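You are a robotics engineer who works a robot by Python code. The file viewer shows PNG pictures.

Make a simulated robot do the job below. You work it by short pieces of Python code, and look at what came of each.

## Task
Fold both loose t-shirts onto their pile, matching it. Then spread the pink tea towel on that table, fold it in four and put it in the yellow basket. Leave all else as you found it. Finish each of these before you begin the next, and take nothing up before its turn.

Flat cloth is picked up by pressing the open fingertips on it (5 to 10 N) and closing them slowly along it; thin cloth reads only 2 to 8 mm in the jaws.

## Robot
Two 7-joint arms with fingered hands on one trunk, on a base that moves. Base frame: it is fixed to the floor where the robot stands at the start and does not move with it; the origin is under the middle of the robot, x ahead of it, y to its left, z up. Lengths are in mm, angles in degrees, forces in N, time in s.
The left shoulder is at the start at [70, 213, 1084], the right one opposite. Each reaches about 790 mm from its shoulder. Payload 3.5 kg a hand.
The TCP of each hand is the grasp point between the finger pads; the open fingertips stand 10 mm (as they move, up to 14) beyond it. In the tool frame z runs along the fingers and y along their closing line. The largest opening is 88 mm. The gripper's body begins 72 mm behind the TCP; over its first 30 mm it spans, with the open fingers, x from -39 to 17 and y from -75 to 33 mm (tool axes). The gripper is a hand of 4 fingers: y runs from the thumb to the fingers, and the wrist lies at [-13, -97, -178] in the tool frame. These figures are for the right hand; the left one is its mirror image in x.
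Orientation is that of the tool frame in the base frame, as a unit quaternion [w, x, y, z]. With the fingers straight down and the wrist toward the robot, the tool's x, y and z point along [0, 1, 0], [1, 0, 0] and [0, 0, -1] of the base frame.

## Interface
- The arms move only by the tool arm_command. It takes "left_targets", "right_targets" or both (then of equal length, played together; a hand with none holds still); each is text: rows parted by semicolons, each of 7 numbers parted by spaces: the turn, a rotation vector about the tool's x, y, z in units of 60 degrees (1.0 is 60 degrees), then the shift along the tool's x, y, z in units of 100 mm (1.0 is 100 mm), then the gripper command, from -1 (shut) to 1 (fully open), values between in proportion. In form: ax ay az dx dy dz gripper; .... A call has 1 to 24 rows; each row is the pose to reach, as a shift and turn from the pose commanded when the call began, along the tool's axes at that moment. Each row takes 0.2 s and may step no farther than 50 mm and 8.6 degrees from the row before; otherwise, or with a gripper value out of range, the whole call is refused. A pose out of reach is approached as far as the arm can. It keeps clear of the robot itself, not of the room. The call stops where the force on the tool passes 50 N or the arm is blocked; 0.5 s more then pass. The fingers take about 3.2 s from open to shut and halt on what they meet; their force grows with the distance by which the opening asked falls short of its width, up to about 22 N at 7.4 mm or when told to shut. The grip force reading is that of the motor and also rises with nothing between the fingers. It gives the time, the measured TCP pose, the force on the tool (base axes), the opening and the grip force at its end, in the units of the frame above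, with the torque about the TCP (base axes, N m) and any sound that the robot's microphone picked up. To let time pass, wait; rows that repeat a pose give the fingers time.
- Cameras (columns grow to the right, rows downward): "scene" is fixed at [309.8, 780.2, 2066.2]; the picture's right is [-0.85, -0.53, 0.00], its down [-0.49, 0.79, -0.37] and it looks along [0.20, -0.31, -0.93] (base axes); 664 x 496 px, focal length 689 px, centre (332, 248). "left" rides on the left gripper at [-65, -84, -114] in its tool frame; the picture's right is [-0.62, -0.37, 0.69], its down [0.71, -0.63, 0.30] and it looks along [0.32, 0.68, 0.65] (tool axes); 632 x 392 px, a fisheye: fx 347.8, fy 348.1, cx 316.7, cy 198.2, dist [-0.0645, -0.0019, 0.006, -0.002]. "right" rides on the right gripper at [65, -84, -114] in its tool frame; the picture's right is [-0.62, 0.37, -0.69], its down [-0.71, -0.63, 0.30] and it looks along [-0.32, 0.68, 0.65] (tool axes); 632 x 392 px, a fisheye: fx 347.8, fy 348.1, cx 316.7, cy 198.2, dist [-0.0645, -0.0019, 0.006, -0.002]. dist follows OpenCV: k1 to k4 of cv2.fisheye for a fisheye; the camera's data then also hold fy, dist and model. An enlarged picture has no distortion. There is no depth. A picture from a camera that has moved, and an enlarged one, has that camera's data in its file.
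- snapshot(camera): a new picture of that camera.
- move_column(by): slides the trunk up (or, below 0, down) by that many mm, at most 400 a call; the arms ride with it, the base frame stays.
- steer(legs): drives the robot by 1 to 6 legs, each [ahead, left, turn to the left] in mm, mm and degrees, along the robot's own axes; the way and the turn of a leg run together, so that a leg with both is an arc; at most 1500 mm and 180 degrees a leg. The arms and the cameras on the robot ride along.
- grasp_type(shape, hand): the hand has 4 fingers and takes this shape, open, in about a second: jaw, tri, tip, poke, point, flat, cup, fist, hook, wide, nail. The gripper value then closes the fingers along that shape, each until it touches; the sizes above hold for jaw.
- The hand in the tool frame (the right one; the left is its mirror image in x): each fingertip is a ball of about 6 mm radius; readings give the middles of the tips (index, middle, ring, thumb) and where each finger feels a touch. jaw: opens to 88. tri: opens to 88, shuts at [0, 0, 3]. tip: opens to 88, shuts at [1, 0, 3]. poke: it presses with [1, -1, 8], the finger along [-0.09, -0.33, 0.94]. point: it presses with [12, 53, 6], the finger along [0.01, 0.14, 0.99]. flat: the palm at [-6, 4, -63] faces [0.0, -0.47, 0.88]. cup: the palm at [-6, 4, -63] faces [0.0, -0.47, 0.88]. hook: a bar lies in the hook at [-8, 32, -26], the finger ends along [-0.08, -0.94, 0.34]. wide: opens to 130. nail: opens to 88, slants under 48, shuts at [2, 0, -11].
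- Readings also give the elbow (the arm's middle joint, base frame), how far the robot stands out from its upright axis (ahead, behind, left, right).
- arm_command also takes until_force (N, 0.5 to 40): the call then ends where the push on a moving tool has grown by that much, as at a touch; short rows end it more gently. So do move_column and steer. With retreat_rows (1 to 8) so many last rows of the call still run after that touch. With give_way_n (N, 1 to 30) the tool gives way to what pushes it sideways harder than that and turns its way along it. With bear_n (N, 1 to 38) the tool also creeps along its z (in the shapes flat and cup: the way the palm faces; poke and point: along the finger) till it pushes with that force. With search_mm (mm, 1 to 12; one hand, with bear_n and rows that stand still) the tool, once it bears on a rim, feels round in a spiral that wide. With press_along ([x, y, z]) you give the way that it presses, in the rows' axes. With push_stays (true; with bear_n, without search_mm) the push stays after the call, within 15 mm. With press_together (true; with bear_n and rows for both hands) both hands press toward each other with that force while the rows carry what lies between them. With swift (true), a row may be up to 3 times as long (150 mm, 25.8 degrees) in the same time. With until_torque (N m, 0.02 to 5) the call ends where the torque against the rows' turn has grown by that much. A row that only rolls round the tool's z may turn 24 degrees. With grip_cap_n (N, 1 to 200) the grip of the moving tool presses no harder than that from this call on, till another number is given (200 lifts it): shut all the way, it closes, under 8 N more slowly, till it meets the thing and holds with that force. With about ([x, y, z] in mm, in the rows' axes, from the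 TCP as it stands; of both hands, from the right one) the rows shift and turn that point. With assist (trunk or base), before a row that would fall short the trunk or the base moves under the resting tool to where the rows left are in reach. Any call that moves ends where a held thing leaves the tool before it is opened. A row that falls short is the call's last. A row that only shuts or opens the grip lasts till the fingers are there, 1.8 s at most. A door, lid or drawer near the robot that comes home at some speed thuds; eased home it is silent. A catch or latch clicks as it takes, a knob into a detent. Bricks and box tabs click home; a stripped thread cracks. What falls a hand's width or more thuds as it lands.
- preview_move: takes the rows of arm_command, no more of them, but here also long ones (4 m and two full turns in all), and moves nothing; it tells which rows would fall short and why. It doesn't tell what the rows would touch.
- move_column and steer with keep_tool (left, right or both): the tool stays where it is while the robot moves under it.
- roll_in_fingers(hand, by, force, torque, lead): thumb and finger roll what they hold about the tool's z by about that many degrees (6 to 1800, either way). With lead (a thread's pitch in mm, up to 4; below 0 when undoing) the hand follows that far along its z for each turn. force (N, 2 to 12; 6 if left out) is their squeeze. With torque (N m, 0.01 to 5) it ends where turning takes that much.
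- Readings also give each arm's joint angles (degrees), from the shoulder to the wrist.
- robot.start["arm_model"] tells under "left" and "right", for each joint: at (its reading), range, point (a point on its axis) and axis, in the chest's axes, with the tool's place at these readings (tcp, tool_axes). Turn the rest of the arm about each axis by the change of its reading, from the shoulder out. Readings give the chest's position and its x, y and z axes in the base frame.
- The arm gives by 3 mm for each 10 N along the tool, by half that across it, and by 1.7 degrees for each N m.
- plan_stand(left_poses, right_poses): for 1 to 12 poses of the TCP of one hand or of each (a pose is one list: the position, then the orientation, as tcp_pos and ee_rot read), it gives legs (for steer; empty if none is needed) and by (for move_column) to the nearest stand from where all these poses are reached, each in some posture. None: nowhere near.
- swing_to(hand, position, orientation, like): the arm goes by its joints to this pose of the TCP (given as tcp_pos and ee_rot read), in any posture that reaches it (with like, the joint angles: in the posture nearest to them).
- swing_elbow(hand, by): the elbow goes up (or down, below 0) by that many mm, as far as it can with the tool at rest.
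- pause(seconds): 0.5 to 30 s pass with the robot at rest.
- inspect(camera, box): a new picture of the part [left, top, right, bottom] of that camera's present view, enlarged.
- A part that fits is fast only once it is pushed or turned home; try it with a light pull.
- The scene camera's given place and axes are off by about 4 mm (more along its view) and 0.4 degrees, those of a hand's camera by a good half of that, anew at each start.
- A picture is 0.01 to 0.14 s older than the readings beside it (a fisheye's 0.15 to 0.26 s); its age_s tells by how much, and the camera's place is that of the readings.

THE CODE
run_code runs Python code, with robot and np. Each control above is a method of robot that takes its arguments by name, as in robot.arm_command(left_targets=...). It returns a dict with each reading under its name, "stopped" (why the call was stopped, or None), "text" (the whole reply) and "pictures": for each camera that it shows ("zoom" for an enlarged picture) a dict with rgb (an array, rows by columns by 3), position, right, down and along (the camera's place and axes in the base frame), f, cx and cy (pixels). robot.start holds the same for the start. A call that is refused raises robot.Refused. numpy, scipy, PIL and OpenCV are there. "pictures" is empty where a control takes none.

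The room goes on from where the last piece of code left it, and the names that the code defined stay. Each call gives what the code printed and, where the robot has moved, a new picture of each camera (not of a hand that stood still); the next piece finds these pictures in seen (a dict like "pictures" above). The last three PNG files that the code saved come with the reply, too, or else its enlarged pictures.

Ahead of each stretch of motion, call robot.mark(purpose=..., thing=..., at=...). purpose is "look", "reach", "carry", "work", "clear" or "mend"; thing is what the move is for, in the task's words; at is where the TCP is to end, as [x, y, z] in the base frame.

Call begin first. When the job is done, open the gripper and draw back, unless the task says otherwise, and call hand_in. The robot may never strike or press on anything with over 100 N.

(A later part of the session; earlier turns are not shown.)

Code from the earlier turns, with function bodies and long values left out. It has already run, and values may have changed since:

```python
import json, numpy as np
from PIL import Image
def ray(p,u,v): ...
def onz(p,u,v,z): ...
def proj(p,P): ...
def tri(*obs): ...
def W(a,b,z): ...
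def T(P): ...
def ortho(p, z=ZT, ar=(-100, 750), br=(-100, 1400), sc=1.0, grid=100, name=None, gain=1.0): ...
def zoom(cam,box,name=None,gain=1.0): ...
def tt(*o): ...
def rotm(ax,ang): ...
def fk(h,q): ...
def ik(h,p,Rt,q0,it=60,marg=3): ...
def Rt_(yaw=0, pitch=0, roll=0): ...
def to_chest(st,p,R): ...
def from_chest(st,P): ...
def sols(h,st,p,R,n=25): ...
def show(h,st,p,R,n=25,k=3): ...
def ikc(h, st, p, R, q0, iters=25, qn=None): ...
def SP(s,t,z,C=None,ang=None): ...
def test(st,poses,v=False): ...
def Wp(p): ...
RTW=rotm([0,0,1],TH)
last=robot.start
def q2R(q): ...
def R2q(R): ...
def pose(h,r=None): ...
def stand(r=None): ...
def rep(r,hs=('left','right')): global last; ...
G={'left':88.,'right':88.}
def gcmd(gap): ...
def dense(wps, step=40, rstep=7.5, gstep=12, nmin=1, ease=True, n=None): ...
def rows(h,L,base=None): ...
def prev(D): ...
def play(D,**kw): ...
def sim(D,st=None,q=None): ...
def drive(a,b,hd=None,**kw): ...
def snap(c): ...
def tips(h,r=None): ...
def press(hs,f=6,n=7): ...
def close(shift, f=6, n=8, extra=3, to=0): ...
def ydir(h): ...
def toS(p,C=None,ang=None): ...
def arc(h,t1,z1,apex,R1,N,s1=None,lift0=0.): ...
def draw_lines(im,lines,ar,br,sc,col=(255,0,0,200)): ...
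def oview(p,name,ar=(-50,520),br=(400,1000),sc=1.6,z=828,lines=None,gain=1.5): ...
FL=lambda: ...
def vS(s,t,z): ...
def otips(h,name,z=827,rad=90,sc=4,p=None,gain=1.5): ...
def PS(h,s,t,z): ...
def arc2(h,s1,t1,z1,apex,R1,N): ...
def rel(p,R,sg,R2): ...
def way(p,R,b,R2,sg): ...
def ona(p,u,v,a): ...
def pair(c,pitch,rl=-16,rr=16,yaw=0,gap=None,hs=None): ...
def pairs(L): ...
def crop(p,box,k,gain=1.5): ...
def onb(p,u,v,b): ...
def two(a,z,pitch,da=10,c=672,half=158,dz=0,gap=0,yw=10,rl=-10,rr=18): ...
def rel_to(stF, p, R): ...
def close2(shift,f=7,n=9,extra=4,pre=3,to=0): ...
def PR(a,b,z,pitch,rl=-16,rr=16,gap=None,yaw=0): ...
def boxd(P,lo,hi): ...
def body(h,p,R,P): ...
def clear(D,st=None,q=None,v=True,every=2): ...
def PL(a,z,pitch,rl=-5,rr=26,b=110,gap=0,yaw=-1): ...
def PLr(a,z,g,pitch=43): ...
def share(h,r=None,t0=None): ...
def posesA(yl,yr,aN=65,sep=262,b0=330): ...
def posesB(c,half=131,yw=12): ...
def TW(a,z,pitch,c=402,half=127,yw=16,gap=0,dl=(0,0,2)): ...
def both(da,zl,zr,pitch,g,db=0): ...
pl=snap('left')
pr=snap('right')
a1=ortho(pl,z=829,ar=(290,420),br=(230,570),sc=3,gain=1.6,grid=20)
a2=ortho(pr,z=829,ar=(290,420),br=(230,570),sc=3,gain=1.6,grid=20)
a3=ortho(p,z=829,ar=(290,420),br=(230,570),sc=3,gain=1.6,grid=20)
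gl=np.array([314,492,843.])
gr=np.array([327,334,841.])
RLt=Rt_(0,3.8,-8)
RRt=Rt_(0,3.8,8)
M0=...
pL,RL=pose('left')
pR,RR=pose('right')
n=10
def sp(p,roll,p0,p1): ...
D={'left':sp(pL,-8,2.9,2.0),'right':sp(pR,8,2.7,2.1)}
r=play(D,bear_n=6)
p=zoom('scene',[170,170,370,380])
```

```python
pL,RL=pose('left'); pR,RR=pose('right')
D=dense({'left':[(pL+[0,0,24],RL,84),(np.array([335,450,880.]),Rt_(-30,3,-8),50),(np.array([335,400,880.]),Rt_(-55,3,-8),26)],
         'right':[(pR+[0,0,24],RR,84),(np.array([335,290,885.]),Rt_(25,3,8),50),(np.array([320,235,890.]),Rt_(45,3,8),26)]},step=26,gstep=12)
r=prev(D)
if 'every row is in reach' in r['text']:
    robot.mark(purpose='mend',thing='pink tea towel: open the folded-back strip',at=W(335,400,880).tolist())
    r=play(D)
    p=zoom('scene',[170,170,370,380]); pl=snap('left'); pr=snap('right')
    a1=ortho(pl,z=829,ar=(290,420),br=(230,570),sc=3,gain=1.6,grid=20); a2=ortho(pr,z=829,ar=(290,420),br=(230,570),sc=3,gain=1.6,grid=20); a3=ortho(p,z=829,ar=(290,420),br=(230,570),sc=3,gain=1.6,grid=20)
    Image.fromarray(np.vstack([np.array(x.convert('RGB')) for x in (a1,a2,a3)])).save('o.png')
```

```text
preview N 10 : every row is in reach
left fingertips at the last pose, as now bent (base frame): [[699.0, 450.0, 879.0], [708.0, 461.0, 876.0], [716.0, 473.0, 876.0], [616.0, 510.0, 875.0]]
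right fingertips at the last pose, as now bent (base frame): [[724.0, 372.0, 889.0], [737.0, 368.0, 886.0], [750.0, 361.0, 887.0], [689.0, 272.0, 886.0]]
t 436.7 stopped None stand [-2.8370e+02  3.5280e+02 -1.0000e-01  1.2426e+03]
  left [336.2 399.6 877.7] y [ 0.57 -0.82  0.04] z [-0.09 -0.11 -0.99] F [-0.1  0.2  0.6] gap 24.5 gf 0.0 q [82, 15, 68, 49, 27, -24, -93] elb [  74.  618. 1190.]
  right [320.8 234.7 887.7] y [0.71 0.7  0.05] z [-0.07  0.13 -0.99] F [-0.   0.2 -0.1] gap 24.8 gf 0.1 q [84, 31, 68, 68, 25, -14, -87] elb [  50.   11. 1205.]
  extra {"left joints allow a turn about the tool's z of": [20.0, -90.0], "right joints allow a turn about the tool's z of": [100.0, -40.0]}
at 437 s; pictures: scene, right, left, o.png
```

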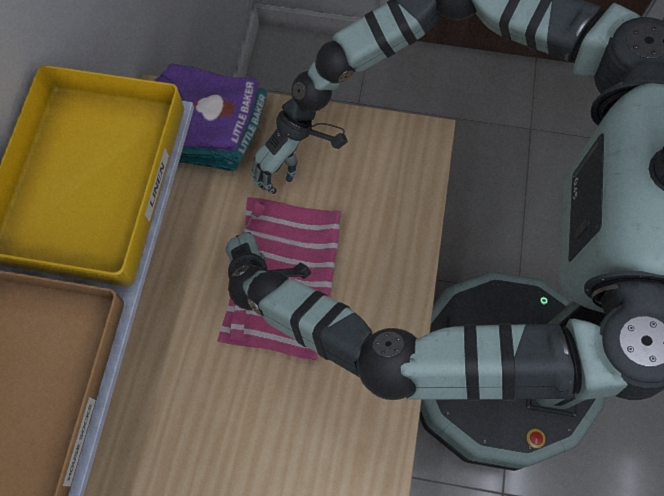

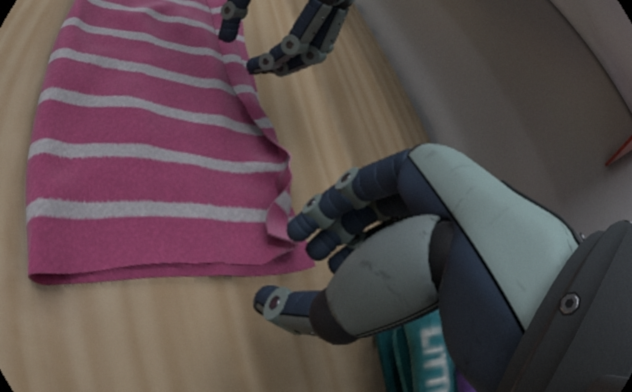

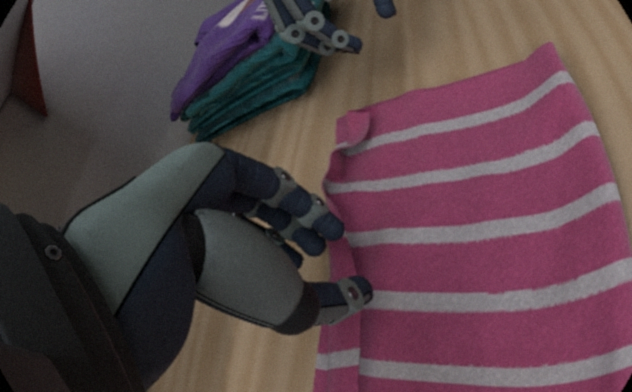

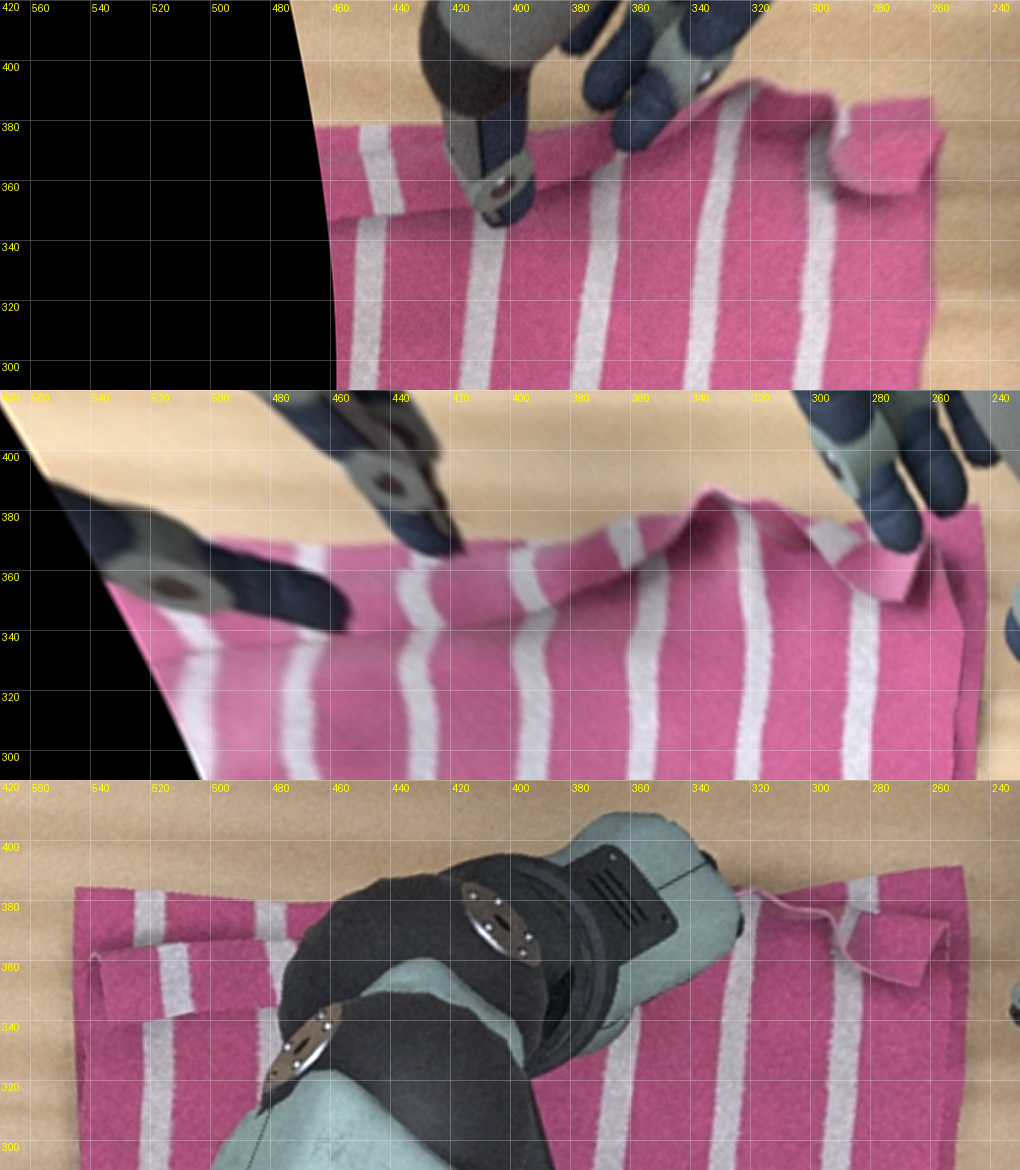

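```python
RLt=Rt_(-55,3,-8)
th=np.array(last['left_fingertips'][3]); print(th)
def TH_(a,b,z): return np.array([a,b,z])-RLt@th
zt=834.0
Lp=[TH_(322,345,862),TH_(314,318,zt+1),TH_(345,318,zt),TH_(370,326,zt),TH_(371,360,zt),TH_(367,402,zt),TH_(365,446,zt),TH_(361,500,zt),TH_(358,548,zt),TH_(358,590,zt+2),TH_(345,600,868)]
pR,RR=pose('right')
Rp=[np.array([262,196,895.])]+[np.array([245,186,895.])]*4+[np.array([250,196,892.]),np.array([262,225,886.]),np.array([275,260,878.]),np.array([284,285,872.]),np.array([288,296,870.]),np.array([288,298,870.])]
D=dense({'left':[(q,RLt,24) for q in Lp],'right':[(q,RR,24) for q in Rp]},step=20)
r=prev(D); sim(D)
```

```text
[  0.3 -18.6   2.7]
preview N 25 : left hand would fall short: row 8, 9, 10, 11, 12, 13, 14, 15, 16, 17, 18, 19, 20, 21, 22, 23 (row 8: the arm is stretched; short by 21.0 mm and 0.0 degrees; another posture of the arm reaches the last pose; with assist the robot looks for a place from which the rows are in reach)
left fingertips at the last pose, as now bent (base frame): [[621.0, 645.0, 870.0], [628.0, 657.0, 867.0], [637.0, 668.0, 869.0], [591.0, 670.0, 867.0]]
right fingertips at the last pose, as now bent (base frame): [[657.0, 389.0, 868.0], [671.0, 383.0, 867.0], [684.0, 379.0, 868.0], [647.0, 351.0, 867.0]]
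left 0 [336. 390. 878.] [ 81.  12.  66.  44.  25. -27. -92.] elb [  73.  598. 1187.] wr [ 306.  497. 1047.] e 0 m 35
left 4 [330. 318. 857.] [ 78.  -0.  59.  34.  19. -27. -83.] elb [  69.  537. 1168.] wr [ 300.  426. 1026.] e 0 m 23
left 8 [380. 309. 838.] [ 80.  -4.  41.  31.  -1. -32. -61.] elb [  68.  522. 1171.] wr [ 308.  419. 1033.] e 52 m 19
left 12 [378. 387. 838.] [ 69.  -5.  43.  14.   0. -49. -69.] elb [  51.  521. 1122.] wr [311. 469. 992.] e 79 m 12
left 16 [373. 467. 838.] [ 78.  13.  45.  32.   0. -39. -76.] elb [  66.  608. 1163.] wr [ 318.  573. 1014.] e 22 m 30
left 20 [369. 549. 838.] [ 79.  22.  47.  36.   1. -43. -83.] elb [  56.  656. 1170.] wr [ 307.  651. 1015.] e 28 m 34
left 24 [356. 585. 872.] [ 74.  17.  49.  12.   3. -61. -85.] elb [  56.  628. 1144.] wr [ 325.  693. 1041.] e 0 m 10
right 0 [312. 229. 889.] [ 84.  32.  67.  68.  24. -14. -87.] elb [  46.    6. 1206.] wr [ 264.  128. 1058.] e 0 m 55
right 4 [254. 191. 895.] [ 88.  45.  64.  88.  23.  -8. -87.] elb [   9.  -53. 1223.] wr [ 206.   91. 1064.] e 0 m 56
right 8 [245. 186. 895.] [ 90.  47.  61.  90.  21.  -7. -86.] elb [   3.  -60. 1227.] wr [ 197.   85. 1064.] e 0 m 54
right 12 [250. 196. 892.] [ 90.  44.  60.  89.  20.  -7. -85.] elb [  11.  -51. 1228.] wr [ 202.   95. 1061.] e 0 m 55
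right 16 [271. 249. 881.] [ 88.  34.  60.  82.  19.  -5. -80.] elb [  41.   -7. 1218.] wr [ 223.  148. 1050.] e 0 m 57
right 20 [286. 290. 871.] [ 86.  26.  61.  75.  18.  -5. -78.] elb [  57.   30. 1208.] wr [ 238.  189. 1040.] e 0 m 49
right 24 [288. 298. 870.] [ 85.  25.  61.  74.  18.  -5. -77.] elb [  60.   38. 1206.] wr [ 240.  197. 1039.] e 0 m 48
at 437 s; pictures: scene
```

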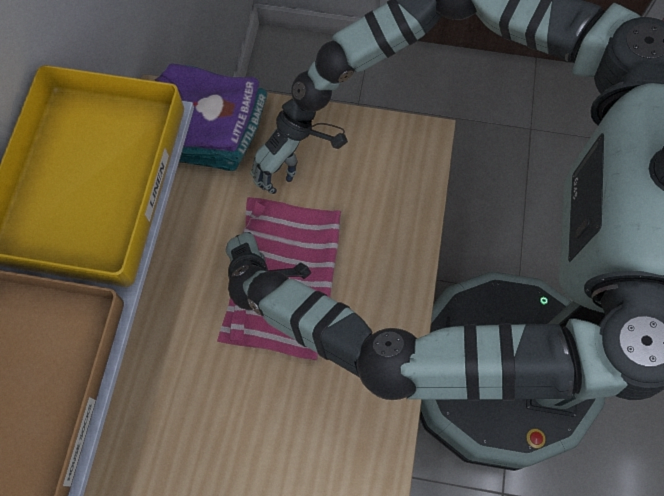

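```python
robot.mark(purpose='mend',thing='pink tea towel: open the folded-back strip',at=W(336,400,878).tolist())
r=rep(robot.move_column(by=-150,keep_tool='both'))
RLt=Rt_(-46,3.5,-8); th=np.array([0,-13.5,3.])
Lp=[TH_(326,345,862),TH_(320,308,zt+1),TH_(347,310,zt),TH_(371,322,zt),TH_(371,360,zt),TH_(367,402,zt),TH_(365,446,zt),TH_(361,500,zt),TH_(358,548,zt),TH_(358,585,zt+2),TH_(345,595,868)]
D=dense({'left':[(q,RLt,15) for q in Lp],'right':[(q,RR,24) for q in Rp]},step=21)
r=prev(D); sim({'left':D['left']})
```

```text
t 439.4 stopped None stand [-2.8370e+02  3.5280e+02 -1.0000e-01  1.0955e+03]
  left [335.6 399.3 878.5] y [ 0.58 -0.82  0.04] z [-0.09 -0.12 -0.99] F [0.2 0.3 0.8] gap 25.7 gf 0.1 q [99, 21, 72, 63, 40, -25, -86] elb [  69.  647. 1131.]
  right [321.1 234.5 889.2] y [0.7  0.71 0.05] z [-0.07  0.14 -0.99] F [-0.2 -0.1 -0.2] gap 24.8 gf 0.2 q [102, 35, 73, 77, 40, -18, -80] elb [  38.   -9. 1138.]
preview N 23 : every row is in reach
left fingertips at the last pose, as now bent (base frame): [[623.0, 648.0, 869.0], [628.0, 661.0, 867.0], [635.0, 674.0, 869.0], [590.0, 668.0, 867.0]]
right fingertips at the last pose, as now bent (base frame): [[657.0, 388.0, 866.0], [671.0, 384.0, 865.0], [684.0, 379.0, 867.0], [647.0, 351.0, 865.0]]
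left 0 [336. 391. 878.] [ 99.  19.  71.  61.  38. -26. -84.] elb [  69.  635. 1131.] wr [ 303.  497. 1048.] e 0 m 42
left 4 [333. 314. 852.] [ 96.  10.  70.  61.  33. -14. -71.] elb [  78.  590. 1118.] wr [ 285.  417. 1020.] e 0 m 33
left 8 [381. 320. 838.] [ 93.  -1.  58.  35.  25. -31. -69.] elb [  78.  532. 1095.] wr [ 333.  423. 1006.] e 0 m 22
left 12 [376. 410. 838.] [ 97.  14.  55.  50.  21. -29. -72.] elb [  76.  612. 1114.] wr [ 328.  513. 1006.] e 0 m 37
left 16 [370. 498. 838.] [ 99.  25.  52.  55.  18. -34. -76.] elb [  61.  666. 1121.] wr [ 322.  600. 1006.] e 0 m 48
left 20 [366. 580. 843.] [100.  31.  47.  51.  15. -42. -79.] elb [  47.  698. 1123.] wr [ 318.  683. 1012.] e 0 m 49
left 22 [355. 586. 872.] [106.  34.  45.  58.  16. -41. -78.] elb [  35.  713. 1147.] wr [ 307.  689. 1040.] e 0 m 56
at 439 s; pictures: scene
```

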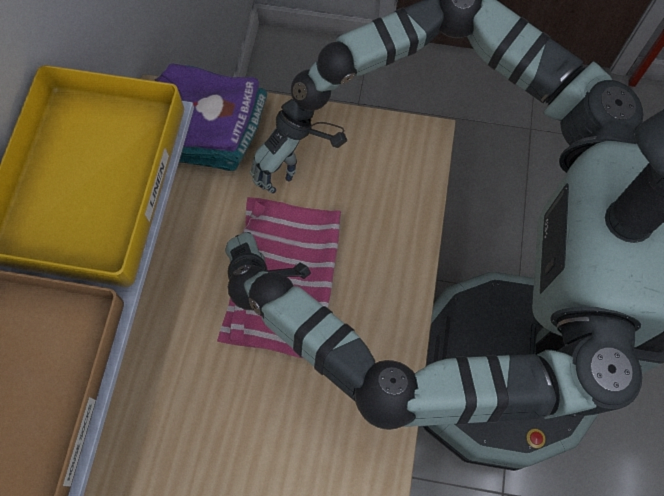

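```python
Lp=[TH_(324,340,862),TH_(316,300,zt+3)]
D=dense({'left':[(q,RLt,15) for q in Lp],'right':[(Rp[0],RR,24),(Rp[1],RR,24)]},step=21)
robot.mark(purpose='mend',thing='pink tea towel: open the folded-back strip',at=W(*TH_(358,585,zt+2)).tolist())
r=play(D)
Lp=[TH_(345,300,zt),TH_(369,308,zt),TH_(372,330,zt),TH_(371,360,zt),TH_(367,402,zt),TH_(365,446,zt),TH_(361,500,zt),TH_(358,548,zt),TH_(358,585,zt+2),TH_(345,595,868)]
D=dense({'left':[(q,RLt,15) for q in Lp],'right':[(q,RR,24) for q in Rp[1:]]},step=18)
if abs(r['left_wrist_force'][2])<2: r=play(D)
p=zoom('scene',[170,170,370,380]); oview(p,'o.png',ar=(120,460),br=(190,610),sc=2.2,z=830)
```

```text
t 441.8 stopped None stand [-2.8370e+02  3.5280e+02 -1.0000e-01  1.0938e+03]
  left [325.9 291.  839.6] y [ 0.69 -0.72  0.06] z [-0.06 -0.14 -0.99] F [-0.2  0.3  0.3] gap 13.3 gf 0.1 q [93, 9, 76, 62, 37, -8, -74] elb [  82.  583. 1101.]
  right [244.7 186.1 894. ] y [0.71 0.7  0.05] z [-0.07  0.14 -0.99] F [ 0.   0.  -0.5] gap 23.6 gf 0.1 q [106, 53, 72, 101, 42, -12, -78] elb [ -21.  -80. 1141.]
  extra {"left joints allow a turn about the tool's z of": [40.0, -70.0], "right joints allow a turn about the tool's z of": [160.0, -200.0]}
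t 447.2 stopped None stand [-2.8370e+02  3.5280e+02 -1.0000e-01  1.0936e+03]
  left [352.9 586.  871.1] y [ 0.7  -0.71  0.07] z [-0.06 -0.15 -0.99] F [0.1 0.2 1. ] gap 13.3 gf 0.0 q [99, 38, 68, 58, 40, -35, -96] elb [  33.  727. 1123.]
  right [287.9 298.3 869.9] y [0.71 0.7  0.05] z [-0.06  0.13 -0.99] F [-0.2 -0.  -0.2] gap 23.6 gf 0.0 q [100, 32, 73, 88, 38, -6, -71] elb [  47.    6. 1133.]
  extra {"left joints allow a turn about the tool's z of": [30.0, -110.0], "right joints allow a turn about the tool's z of": [110.0, -80.0]}
at 447 s; pictures: scene, right, left, o.png
```

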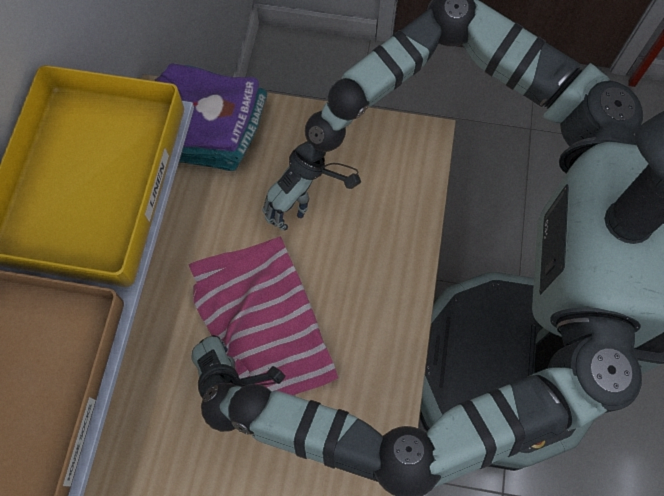

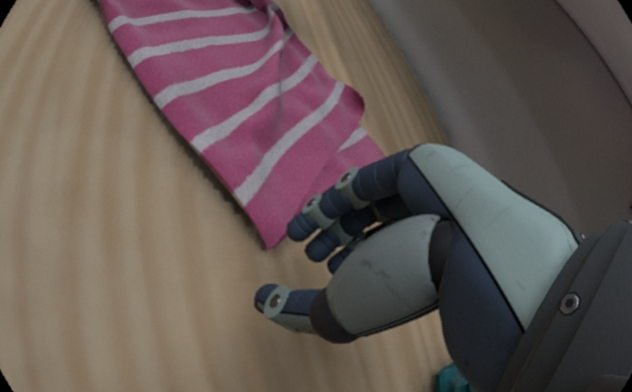

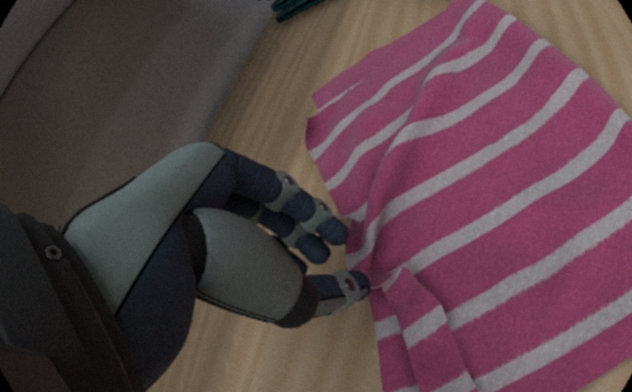

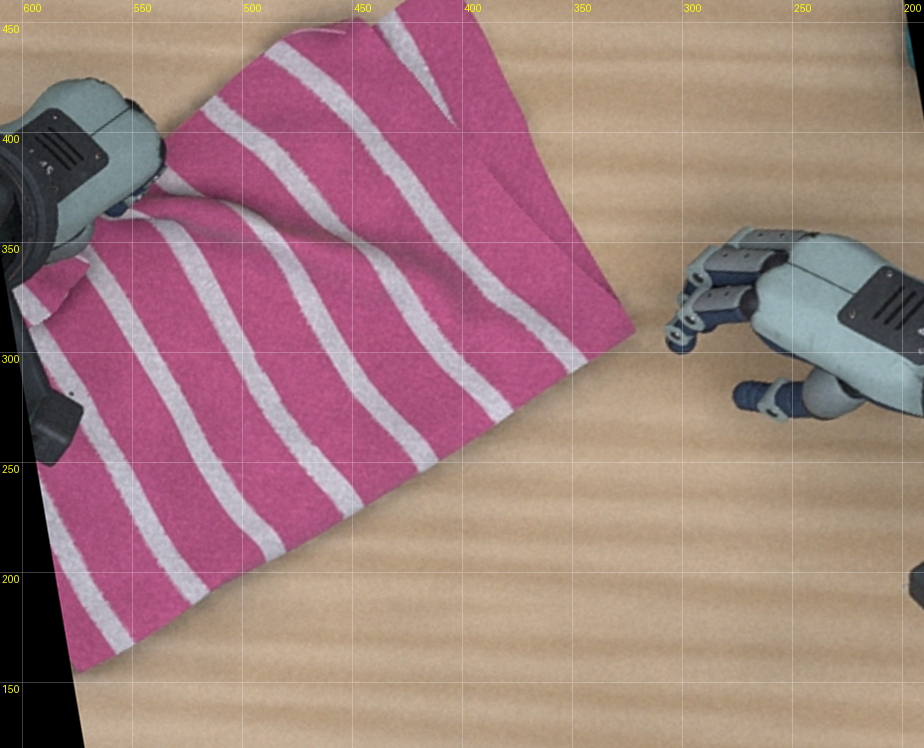

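```python
p=zoom('scene',[160,210,380,440],'z.png',1.5); oview(p,'o.png',ar=(100,520),br=(280,740),sc=2,z=830)
pl=snap('left'); zl=zoom('left',[280,100,560,392],'l.png',1.6)
```

```text
at 447 s; pictures: z.png, o.png, l.png
```

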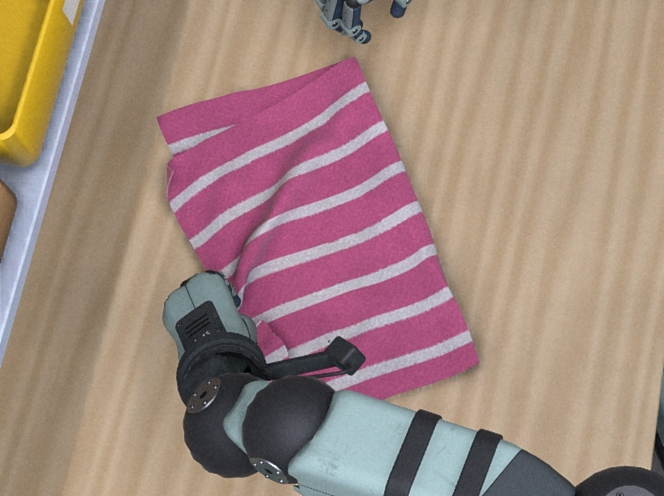

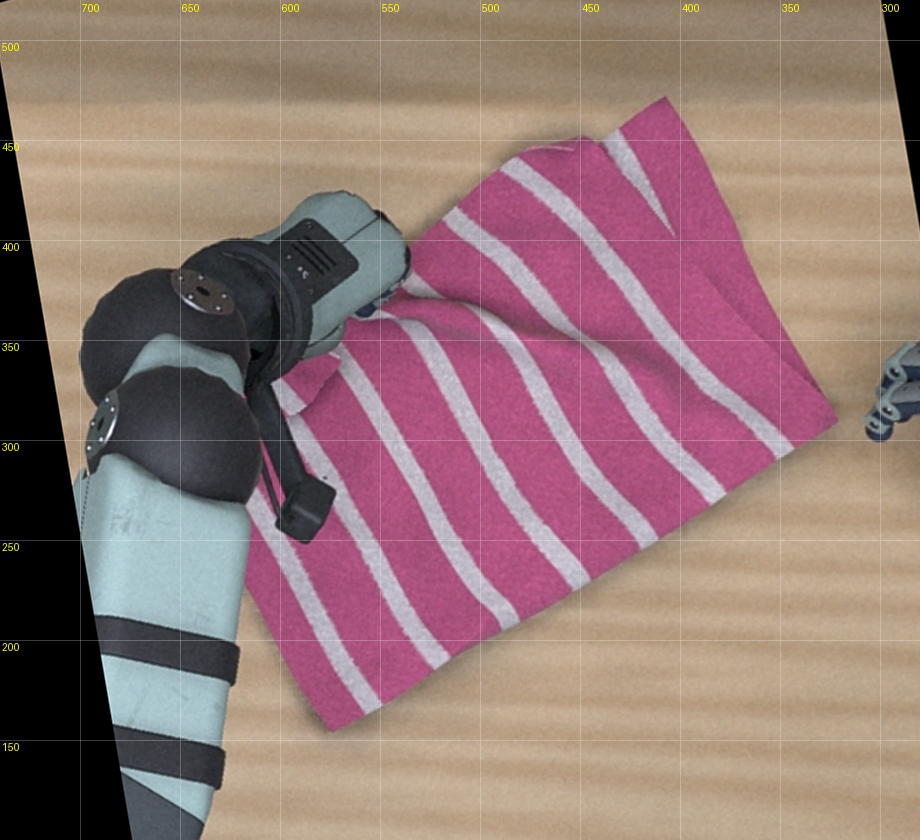

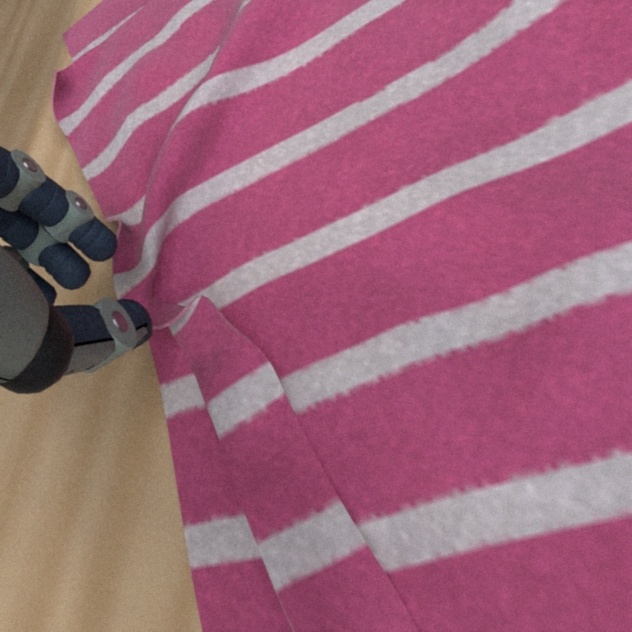

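```python
z2=zoom('left',[300,200,500,392])
oview(z2,'l.png',ar=(200,420),br=(500,740),sc=3.6,z=829)
for n,(u,v) in {'h0':(172,333),'h1':(208,402),'h2':(262,545),'h3':(300,630),'e0':(203,296),'e1':(272,363),'e2':(340,502),'e3':(420,630),'b0':(152,340),'b1':(186,560)}.items(): print(n,T(onz(zl,u,v,830)).round())
pr=snap('right'); oview(pr,'r.png',ar=(280,500),br=(300,600),sc=3,z=829)
```

```text
h0 [350. 589. 830.]
h1 [333. 608. 830.]
h2 [312. 639. 830.]
h3 [301. 653. 830.]
e0 [341. 575. 830.]
e1 [315. 593. 830.]
e2 [294. 624. 830.]
e3 [278. 643. 830.]
b0 [357. 592. 830.]
b1 [332. 650. 830.]
at 447 s; pictures: l.png, r.png
```

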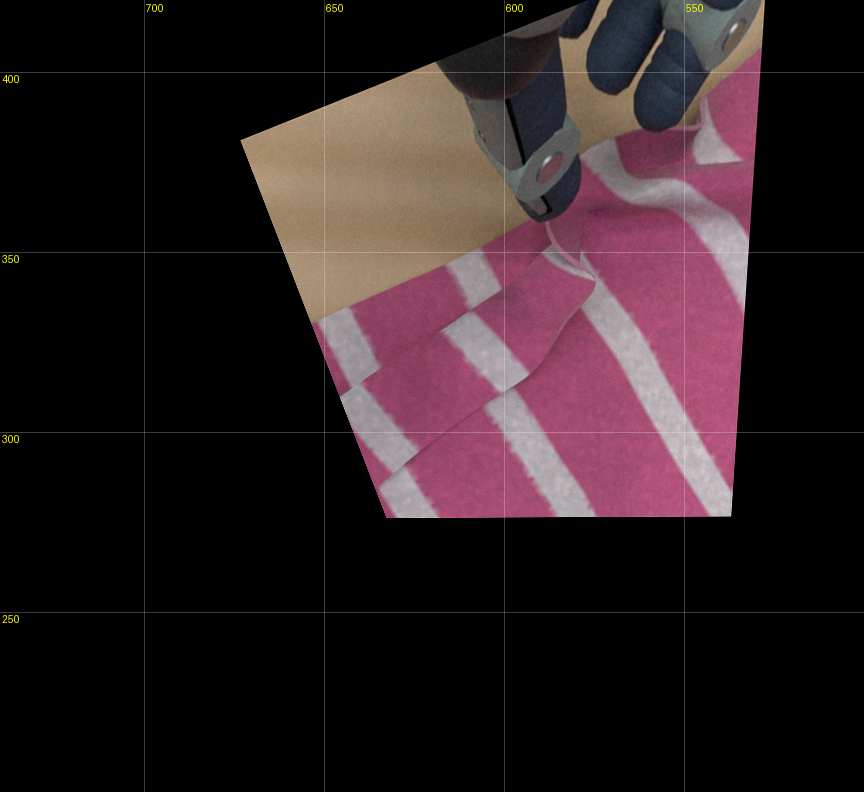

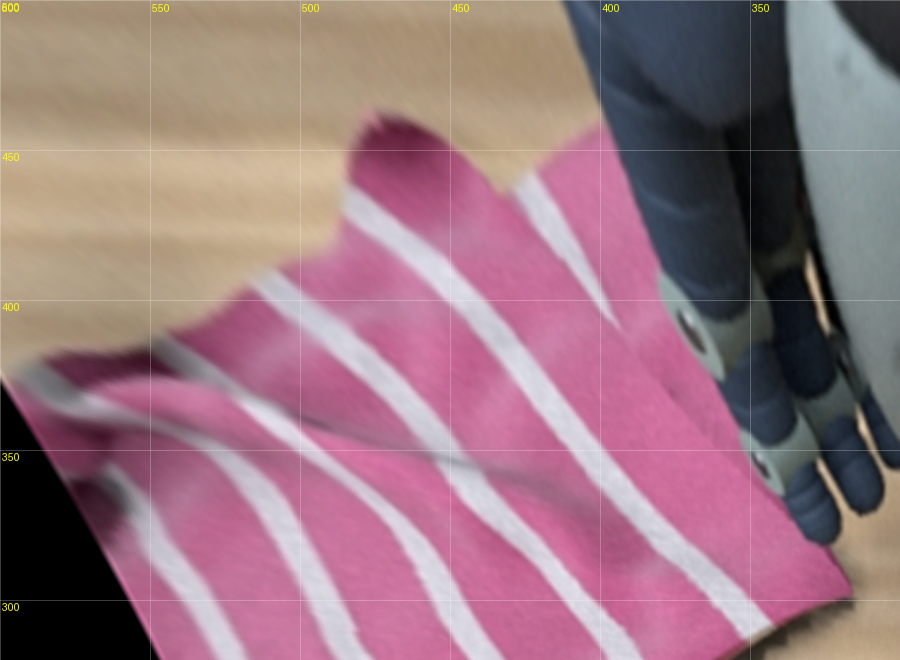

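```python
RLt=Rt_(-22,2.2,-8); RRt=Rt_(35,2.2,8)
gl=np.array([316,558,843.]); gr=np.array([408,464,842.])
D=dense({'left':[(gl+[8,8,20],RLt,15),(gl+[0,0,8],RLt,15),(gl,RLt,15)],'right':[(np.array([350,385,888.]),Rt_(40,3,8),18),(gr+[-4,-6,26],RRt,15),(gr,RRt,15)]},step=30)
r=prev(D); q_=clear(D,every=3)
if 'every row is in reach' in r['text']:
    robot.mark(purpose='mend',thing='pink tea towel: smooth the top layer',at=W(*gr).tolist())
    r=play(D)
    r=press(['left'],f=8,n=5)
    pR,RR=pose('right')
    u=np.array([0.72,-0.69,0])
    D={'right':[(pR,RR,15)]*7}
    r=play(D,bear_n=3.5)
    pR,RR=pose('right')
    D={'right':[(pR+u*46*min(1,(i+1)/7),RR,15) for i in range(8)]}
    r=play(D,bear_n=3)
    p=zoom('scene',[140,210,380,440],'z.png',1.5); oview(p,'o.png',ar=(100,520),br=(280,740),sc=2,z=830)
```

```text
preview N 9 : right hand would fall short: row 7, 8, 9 (row 7: the arm is stretched; short by 7.0 mm and 0.0 degrees; no clear posture reaches the last pose from here; it does with the base 100.0 mm ahead and 0.0 to the left; with assist the robot looks for a place from which the rows are in reach)
left fingertips at the last pose, as now bent (base frame): [[595.0, 615.0, 840.0], [596.0, 629.0, 839.0], [596.0, 643.0, 840.0], [568.0, 620.0, 839.0]]
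right fingertips at the last pose, as now bent (base frame): [[708.0, 587.0, 839.0], [721.0, 579.0, 838.0], [732.0, 573.0, 840.0], [692.0, 553.0, 838.0]]
left 0 [349. 583. 870.] [ 99.  39.  67.  59.  38. -33. -93.] elb [  29.  728. 1124.] wr [ 296.  685. 1038.] e 0 m 46 clr 127 7 zmin 864
left 3 [325. 567. 864.] [101.  47.  70.  82.  38.  -6. -71.] elb [   4.  760. 1127.] wr [ 246.  644. 1034.] e 0 m 46 clr 169 10 zmin 857
left 6 [316. 558. 853.] [101.  47.  67.  86.  36.  -2. -66.] elb [   3.  761. 1128.] wr [ 234.  631. 1023.] e 0 m 48 clr 184 14 zmin 846
left 8 [316. 558. 843.] [101.  46.  65.  86.  34.  -2. -66.] elb [   4.  759. 1126.] wr [ 234.  631. 1013.] e 0 m 50 clr 190 10 zmin 836
right 0 [295. 308. 874.] [101.  28.  72.  83.  37.  -8. -70.] elb [  53.   21. 1136.] wr [ 245.  209. 1044.] e 0 m 47 clr 171 14 zmin 868
right 3 [344. 377. 888.] [101.  10.  69.  61.  37. -13. -65.] elb [  75.  111. 1140.] wr [ 288.  281. 1057.] e 0 m 33 clr 126 9 zmin 882
right 6 [401. 454. 872.] [ 96. -18.  21.  23.  -1. -37. -18.] elb [  62.  241. 1095.] wr [ 326.  360. 1042.] e 11 m 5 clr 98 7 zmin 865
right 8 [408. 464. 842.] [ 89. -20.  12.  16.  -7. -36. -10.] elb [  58.  245. 1061.] wr [ 323.  363. 1007.] e 21 m 3 clr 123 7 zmin 835
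at 447 s; pictures: scene
```

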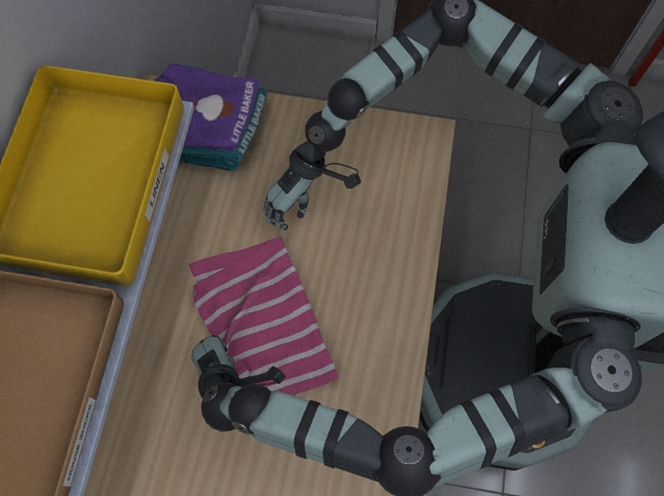

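```python
robot.mark(purpose='mend',thing='pink tea towel: smooth the top layer',at=W(336,415,870).tolist())
r=drive(-240,462,0,keep_tool='left')
D=dense({'left':[(gl+[8,8,20],RLt,15),(gl,RLt,15)],'right':[(gr+[-10,-8,30],RRt,15),(gr,RRt,15)]},step=26)
r=prev(D); q_=clear(D,every=3)
if 'every row is in reach' in r['text']:
    robot.mark(purpose='mend',thing='pink tea towel: smooth the top layer',at=W(*gr).tolist())
    r=play(D)
    r=press(['left','right'],f=4,n=7)
    otips('left','l.png',z=828); otips('right','r.png',z=828)
```

```text
t 450.2 stopped None stand [-2.407e+02  4.630e+02 -4.000e-01  1.093e+03]
  left [352.6 585.  871.8] y [ 0.7  -0.71  0.07] z [-0.06 -0.14 -0.99] F [0.2 0.  0.6] gap 13.3 gf 0.0 q [98, 39, 76, 82, 40, -14, -82] elb [  76.  840. 1122.]
  right [331.7 407.  869.9] y [0.71 0.7  0.05] z [-0.06  0.13 -0.99] F [-0.  -0.1 -0.3] gap 23.6 gf 0.1 q [100, 32, 74, 88, 39, -6, -72] elb [  91.  115. 1131.]
preview N 6 : every row is in reach
left fingertips at the last pose, as now bent (base frame): [[595.0, 616.0, 840.0], [596.0, 630.0, 839.0], [596.0, 644.0, 840.0], [568.0, 620.0, 839.0]]
right fingertips at the last pose, as now bent (base frame): [[708.0, 587.0, 839.0], [721.0, 579.0, 838.0], [732.0, 573.0, 839.0], [692.0, 553.0, 838.0]]
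left 0 [348. 583. 872.] [ 99.  39.  74.  83.  39. -12. -79.] elb [  73.  838. 1124.] wr [ 295.  683. 1040.] e 0 m 45 clr 127 7 zmin 865
left 3 [324. 566. 863.] [101.  40.  73.  98.  43.  11. -52.] elb [  71.  839. 1132.] wr [ 242.  639. 1033.] e 0 m 41 clr 172 14 zmin 856
left 5 [316. 558. 843.] [100.  39.  70. 100.  39.  14. -51.] elb [  75.  835. 1128.] wr [ 234.  631. 1013.] e 0 m 44 clr 190 10 zmin 836
right 0 [343. 416. 871.] [100.  28.  73.  81.  38.  -8. -71.] elb [  96.  134. 1131.] wr [ 292.  317. 1040.] e 0 m 46 clr 129 7 zmin 864
right 3 [398. 456. 872.] [ 99.  12.  69.  61.  37. -11. -64.] elb [ 116.  208. 1130.] wr [ 335.  367. 1042.] e 0 m 35 clr 91 7 zmin 865
right 5 [408. 464. 842.] [ 96.   9.  66.  55.  33. -12. -65.] elb [ 120.  227. 1112.] wr [ 344.  374. 1013.] e 0 m 32 clr 103 7 zmin 835
t 451.9 stopped None stand [-2.4080e+02  4.6290e+02 -4.0000e-01  1.0931e+03]
  left [315.2 558.5 843.1] y [ 0.93 -0.37  0.04] z [-0.01 -0.15 -0.99] F [0.3 0.3 0.3] gap 13.3 gf 0.0 q [96, 40, 76, 102, 43, 16, -52] elb [  74.  844. 1114.]
  right [407.7 464.4 841.7] y [0.82 0.57 0.04] z [-0.05  0.14 -0.99] F [ 0.1 -0.  -0.3] gap 12.8 gf 0.0 q [95, 12, 71, 58, 36, -9, -67] elb [ 123.  216. 1109.]
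  extra {"left joints allow a turn about the tool's z of": [140.0, -100.0], "right joints allow a turn about the tool's z of": [60.0, -40.0]}
t 453.8 stopped None stand [-2.407e+02  4.629e+02 -4.000e-01  1.093e+03]
  left [315.8 556.7 833.4] y [ 0.93 -0.37  0.04] z [-0.02 -0.15 -0.99] F [0.1 0.3 1.6] gap 13.3 gf 0.1 q [95, 40, 75, 101, 42, 17, -53] elb [  75.  841. 1109.]
  right [408.2 466.4 833.4] y [0.82 0.57 0.04] z [-0.05  0.14 -0.99] F [ 0.2 -0.2  3.6] gap 16.3 gf 0.0 q [94, 11, 71, 57, 35, -9, -67] elb [ 124.  218. 1104.]
  extra {'left_mean force': [0.01, 0.29, 0.58], 'right_mean force': [0.09, -0.11, 1.23], "left joints allow a turn about the tool's z of": [130.0, -100.0], "right joints allow a turn about the tool's z of": [60.0, -40.0]}
at 454 s; pictures: scene, right, left, l.png, r.png
```

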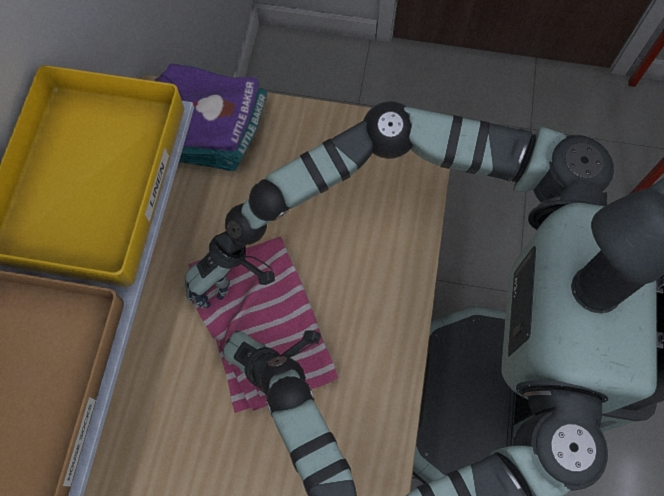

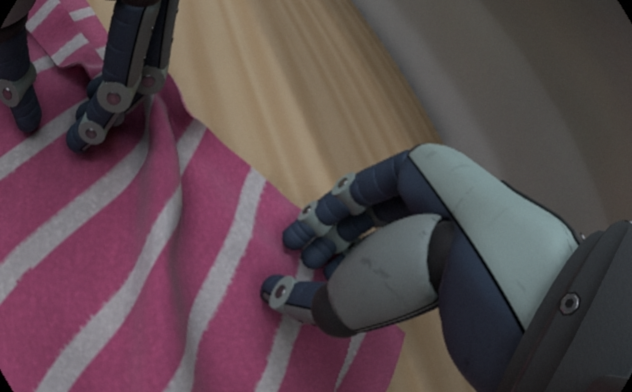

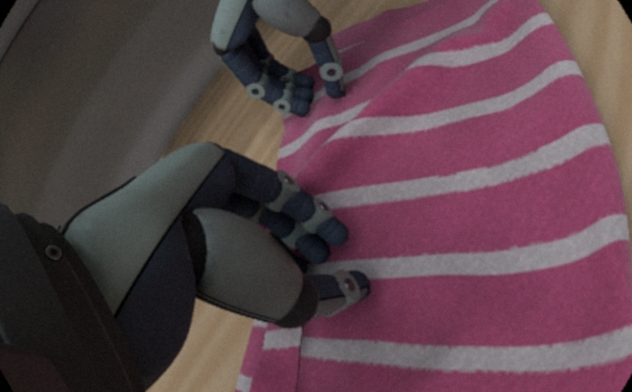

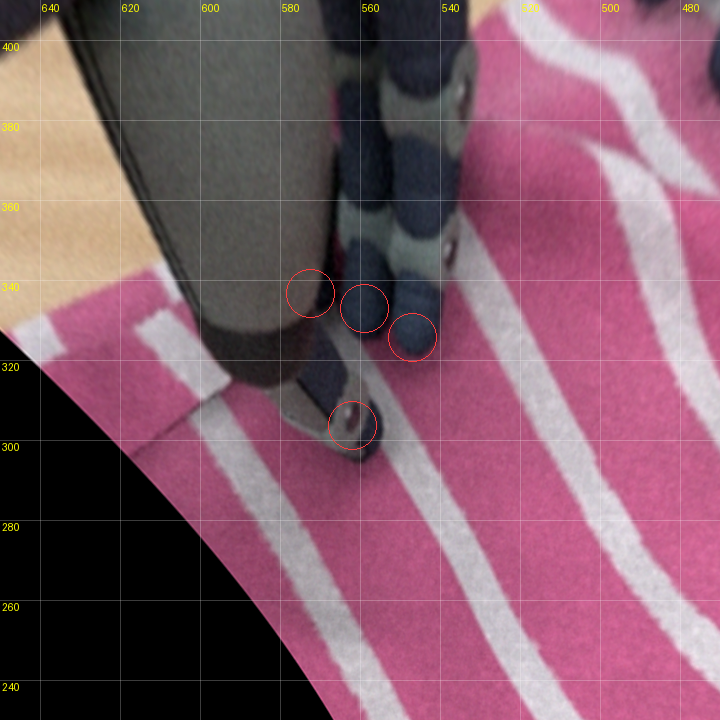

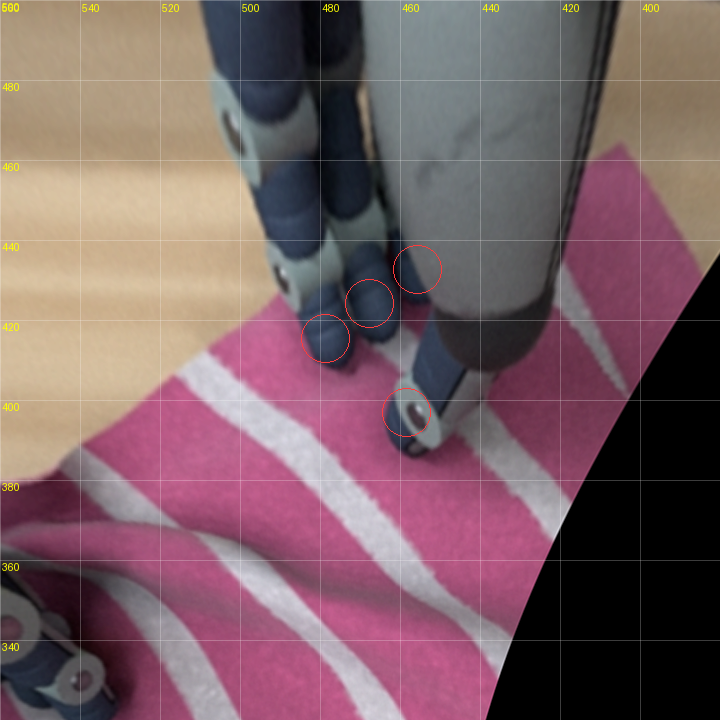

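```python
robot.mark(purpose='mend',thing='pink tea towel: smooth the top layer',at=W(441,434,833).tolist())
r=press(['left'],f=9,n=4)
pR,RR=pose('right'); u=np.array([0.70,-0.71,0])
D={'right':[(pR+u*46*min(1,(i+1)/7),RR,17) for i in range(8)]}
r=play(D,bear_n=3)
p=zoom('scene',[140,210,380,440],'z.png',1.5); oview(p,'o.png',ar=(100,520),br=(280,740),sc=2,z=830)
```

```text
t 455.1 stopped None stand [-2.4080e+02  4.6290e+02 -4.0000e-01  1.0932e+03]
  left [315.8 555.1 831.7] y [ 0.93 -0.37  0.05] z [-0.01 -0.15 -0.99] F [0.9 0.9 6.4] gap 15.6 gf 6.4 q [95, 39, 75, 101, 41, 17, -53] elb [  76.  841. 1108.]
  extra {'left_mean force': [-0.5, 1.1, 6.03], 'right_mean force': [0.71, -0.2, 3.72], "left joints allow a turn about the tool's z of": [130.0, -100.0]}
t 457.1 stopped None stand [-2.4080e+02  4.6290e+02 -4.0000e-01  1.0932e+03]
  right [439.  435.8 833.5] y [0.82 0.58 0.04] z [-0.05  0.14 -0.99] F [-2.6  3.   5.3] gap 16.3 gf 0.0 q [93, 8, 67, 43, 34, -20, -72] elb [ 125.  235. 1097.]
  extra {"right joints allow a turn about the tool's z of": [50.0, -20.0]}
at 457 s; pictures: scene, right, z.png, o.png
```

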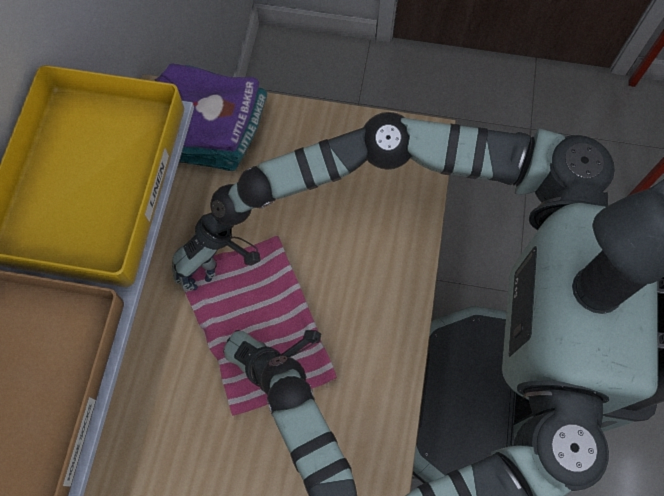

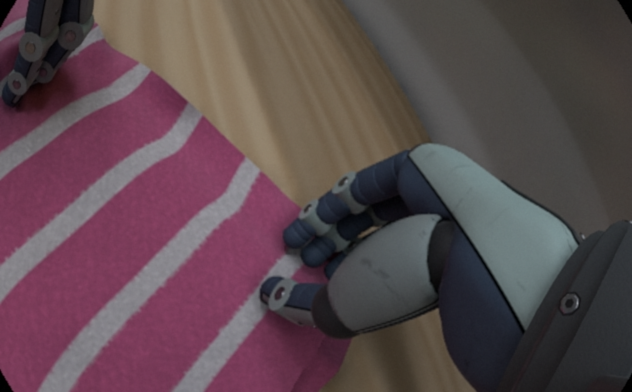

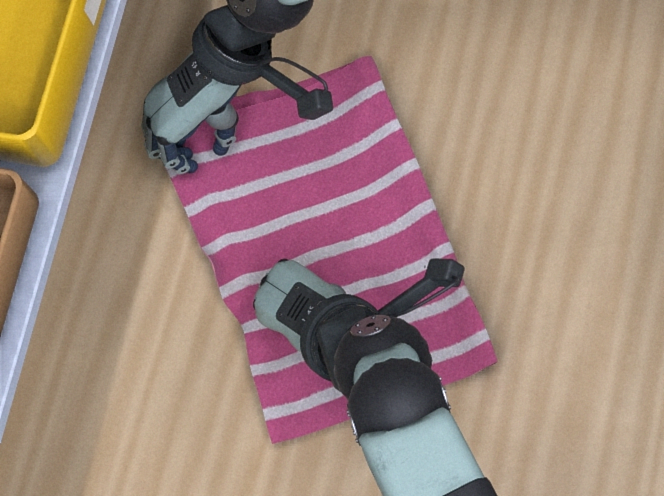

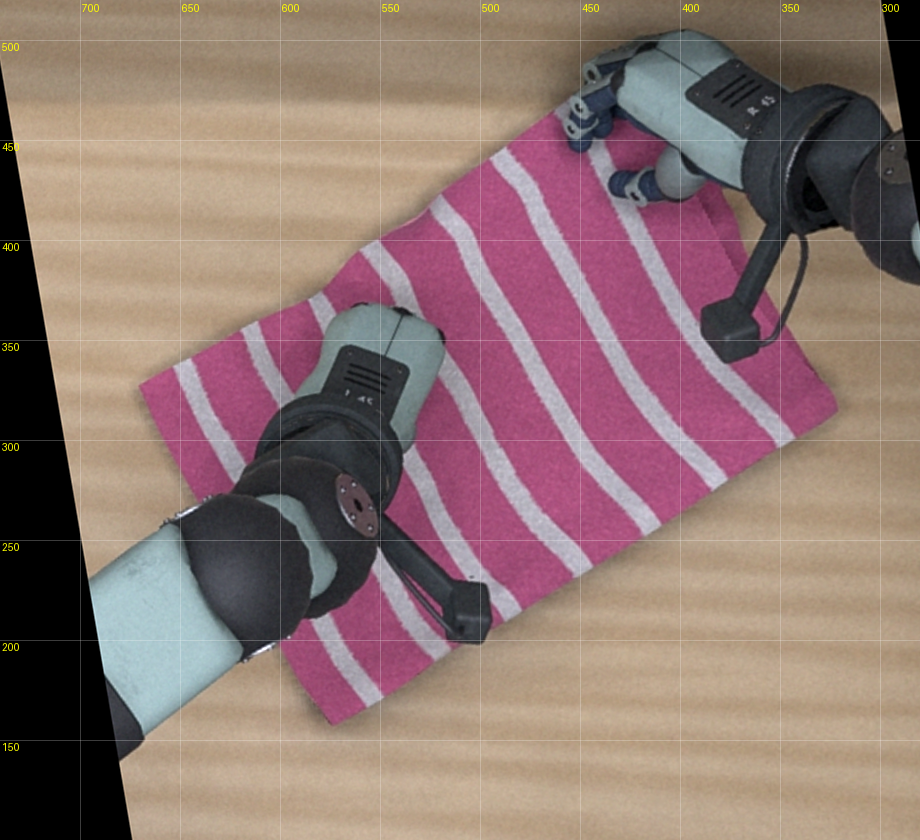

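```python
c0=np.array([321.5,496.,0]); c1=np.array([298.,466.,0]); ang=58.
def rigid(c0,c1,ang,N,hs=('left','right'),gap=None,twist=None):
    D={}
    for h in hs:
        p,R=pose(h); L=[]
        for i in range(1,N+1):
            u=i/N; u=0.5*u+0.5*(3*u*u-2*u**3)
            Rz=rotm([0,0,1],np.radians(ang*u)); Rw=rotm([0,0,1],np.radians((ang if twist is None else twist[h])*u))
            L.append((c0+(c1-c0)*u+Rz@(p-c0),Rw@R,G[h] if gap is None else gap))
        D[h]=L
    return D
D=rigid(c0,c1,ang,14,gap=18,twist={'left':50,'right':54})
r=prev(D); q_=clear(D,every=3)
```

```text
preview N 14 : right hand would fall short: row 5, 6, 7, 8, 9, 10, 11, 12, 13, 14 (row 5: the arm is stretched; short by 6.0 mm and 3.0 degrees; no clear posture reaches the last pose from here; it does with the base 100.0 mm ahead and 0.0 to the left and the trunk moved by -150.0; with assist the robot looks for a place from which the rows are in reach)
left fingertips at the last pose, as now bent (base frame): [[551.0, 538.0, 825.0], [542.0, 548.0, 823.0], [527.0, 554.0, 823.0], [536.0, 526.0, 825.0]]
right fingertips at the last pose, as now bent (base frame): [[671.0, 644.0, 827.0], [684.0, 649.0, 825.0], [697.0, 655.0, 826.0], [686.0, 619.0, 827.0]]
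left 0 [313. 553. 832.] [ 96.  39.  74. 101.  41.  19. -51.] elb [  76.  836. 1111.] wr [ 226.  624. 1001.] e 0 m 43 clr 203 10 zmin 825
left 3 [296. 544. 832.] [ 99.  35.  70. 107.  46.  28. -33.] elb [  84.  821. 1125.] wr [ 199.  600. 1001.] e 0 m 37 clr 215 20 zmin 825
left 6 [277. 529. 832.] [106.  24.  62. 111.  56.  33.  -2.] elb [ 101.  770. 1159.] wr [ 169.  562. 1001.] e 0 m 28 clr 226 20 zmin 825
left 9 [259. 512. 832.] [116.   6.  51. 111.  61.  26.  31.] elb [ 102.  682. 1207.] wr [ 147.  519. 1001.] e 0 m 23 clr 237 20 zmin 825
left 12 [248. 496. 832.] [120.  -6.  48. 109.  64.  18.  50.] elb [  91.  621. 1222.] wr [ 136.  484. 1001.] e 0 m 17 clr 245 20 zmin 825
left 13 [246. 492. 832.] [119.  -7.  49. 108.  65.  16.  52.] elb [  90.  613. 1220.] wr [ 134.  476. 1001.] e 0 m 16 clr 247 20 zmin 825
right 0 [440. 440. 834.] [ 92.   3.  61.  34.  30. -28. -70.] elb [ 121.  258. 1091.] wr [ 381.  346. 1004.] e 0 m 26 clr 88 7 zmin 827
right 3 [444. 459. 834.] [ 87.  -7.  34.  13.  -0. -50. -48.] elb [ 114.  299. 1052.] wr [ 400.  355. 1004.] e 3 m 11 clr 80 7 zmin 827
right 6 [442. 485. 834.] [ 87.  -9.  39.  20.  -1. -60. -59.] elb [ 113.  308. 1056.] wr [385. 395. 984.] e 84 m 14 clr 104 7 zmin 827
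right 9 [430. 511. 834.] [ 89.  -9.  42.  28.  -1. -67. -68.] elb [ 113.  312. 1068.] wr [370. 429. 983.] e 131 m 14 clr 111 7 zmin 827
right 12 [415. 530. 834.] [ 82.  -8.  64.  18.  -3. -77. -73.] elb [ 110.  310. 1041.] wr [383. 404. 979.] e 155 m 15 clr 108 7 zmin 827
right 13 [411. 534. 834.] [ 94.  -5.  47.  41.   1. -69. -77.] elb [ 118.  292. 1097.] wr [357. 434. 998.] e 147 m 18 clr 106 7 zmin 827
at 457 s; pictures: scene
```

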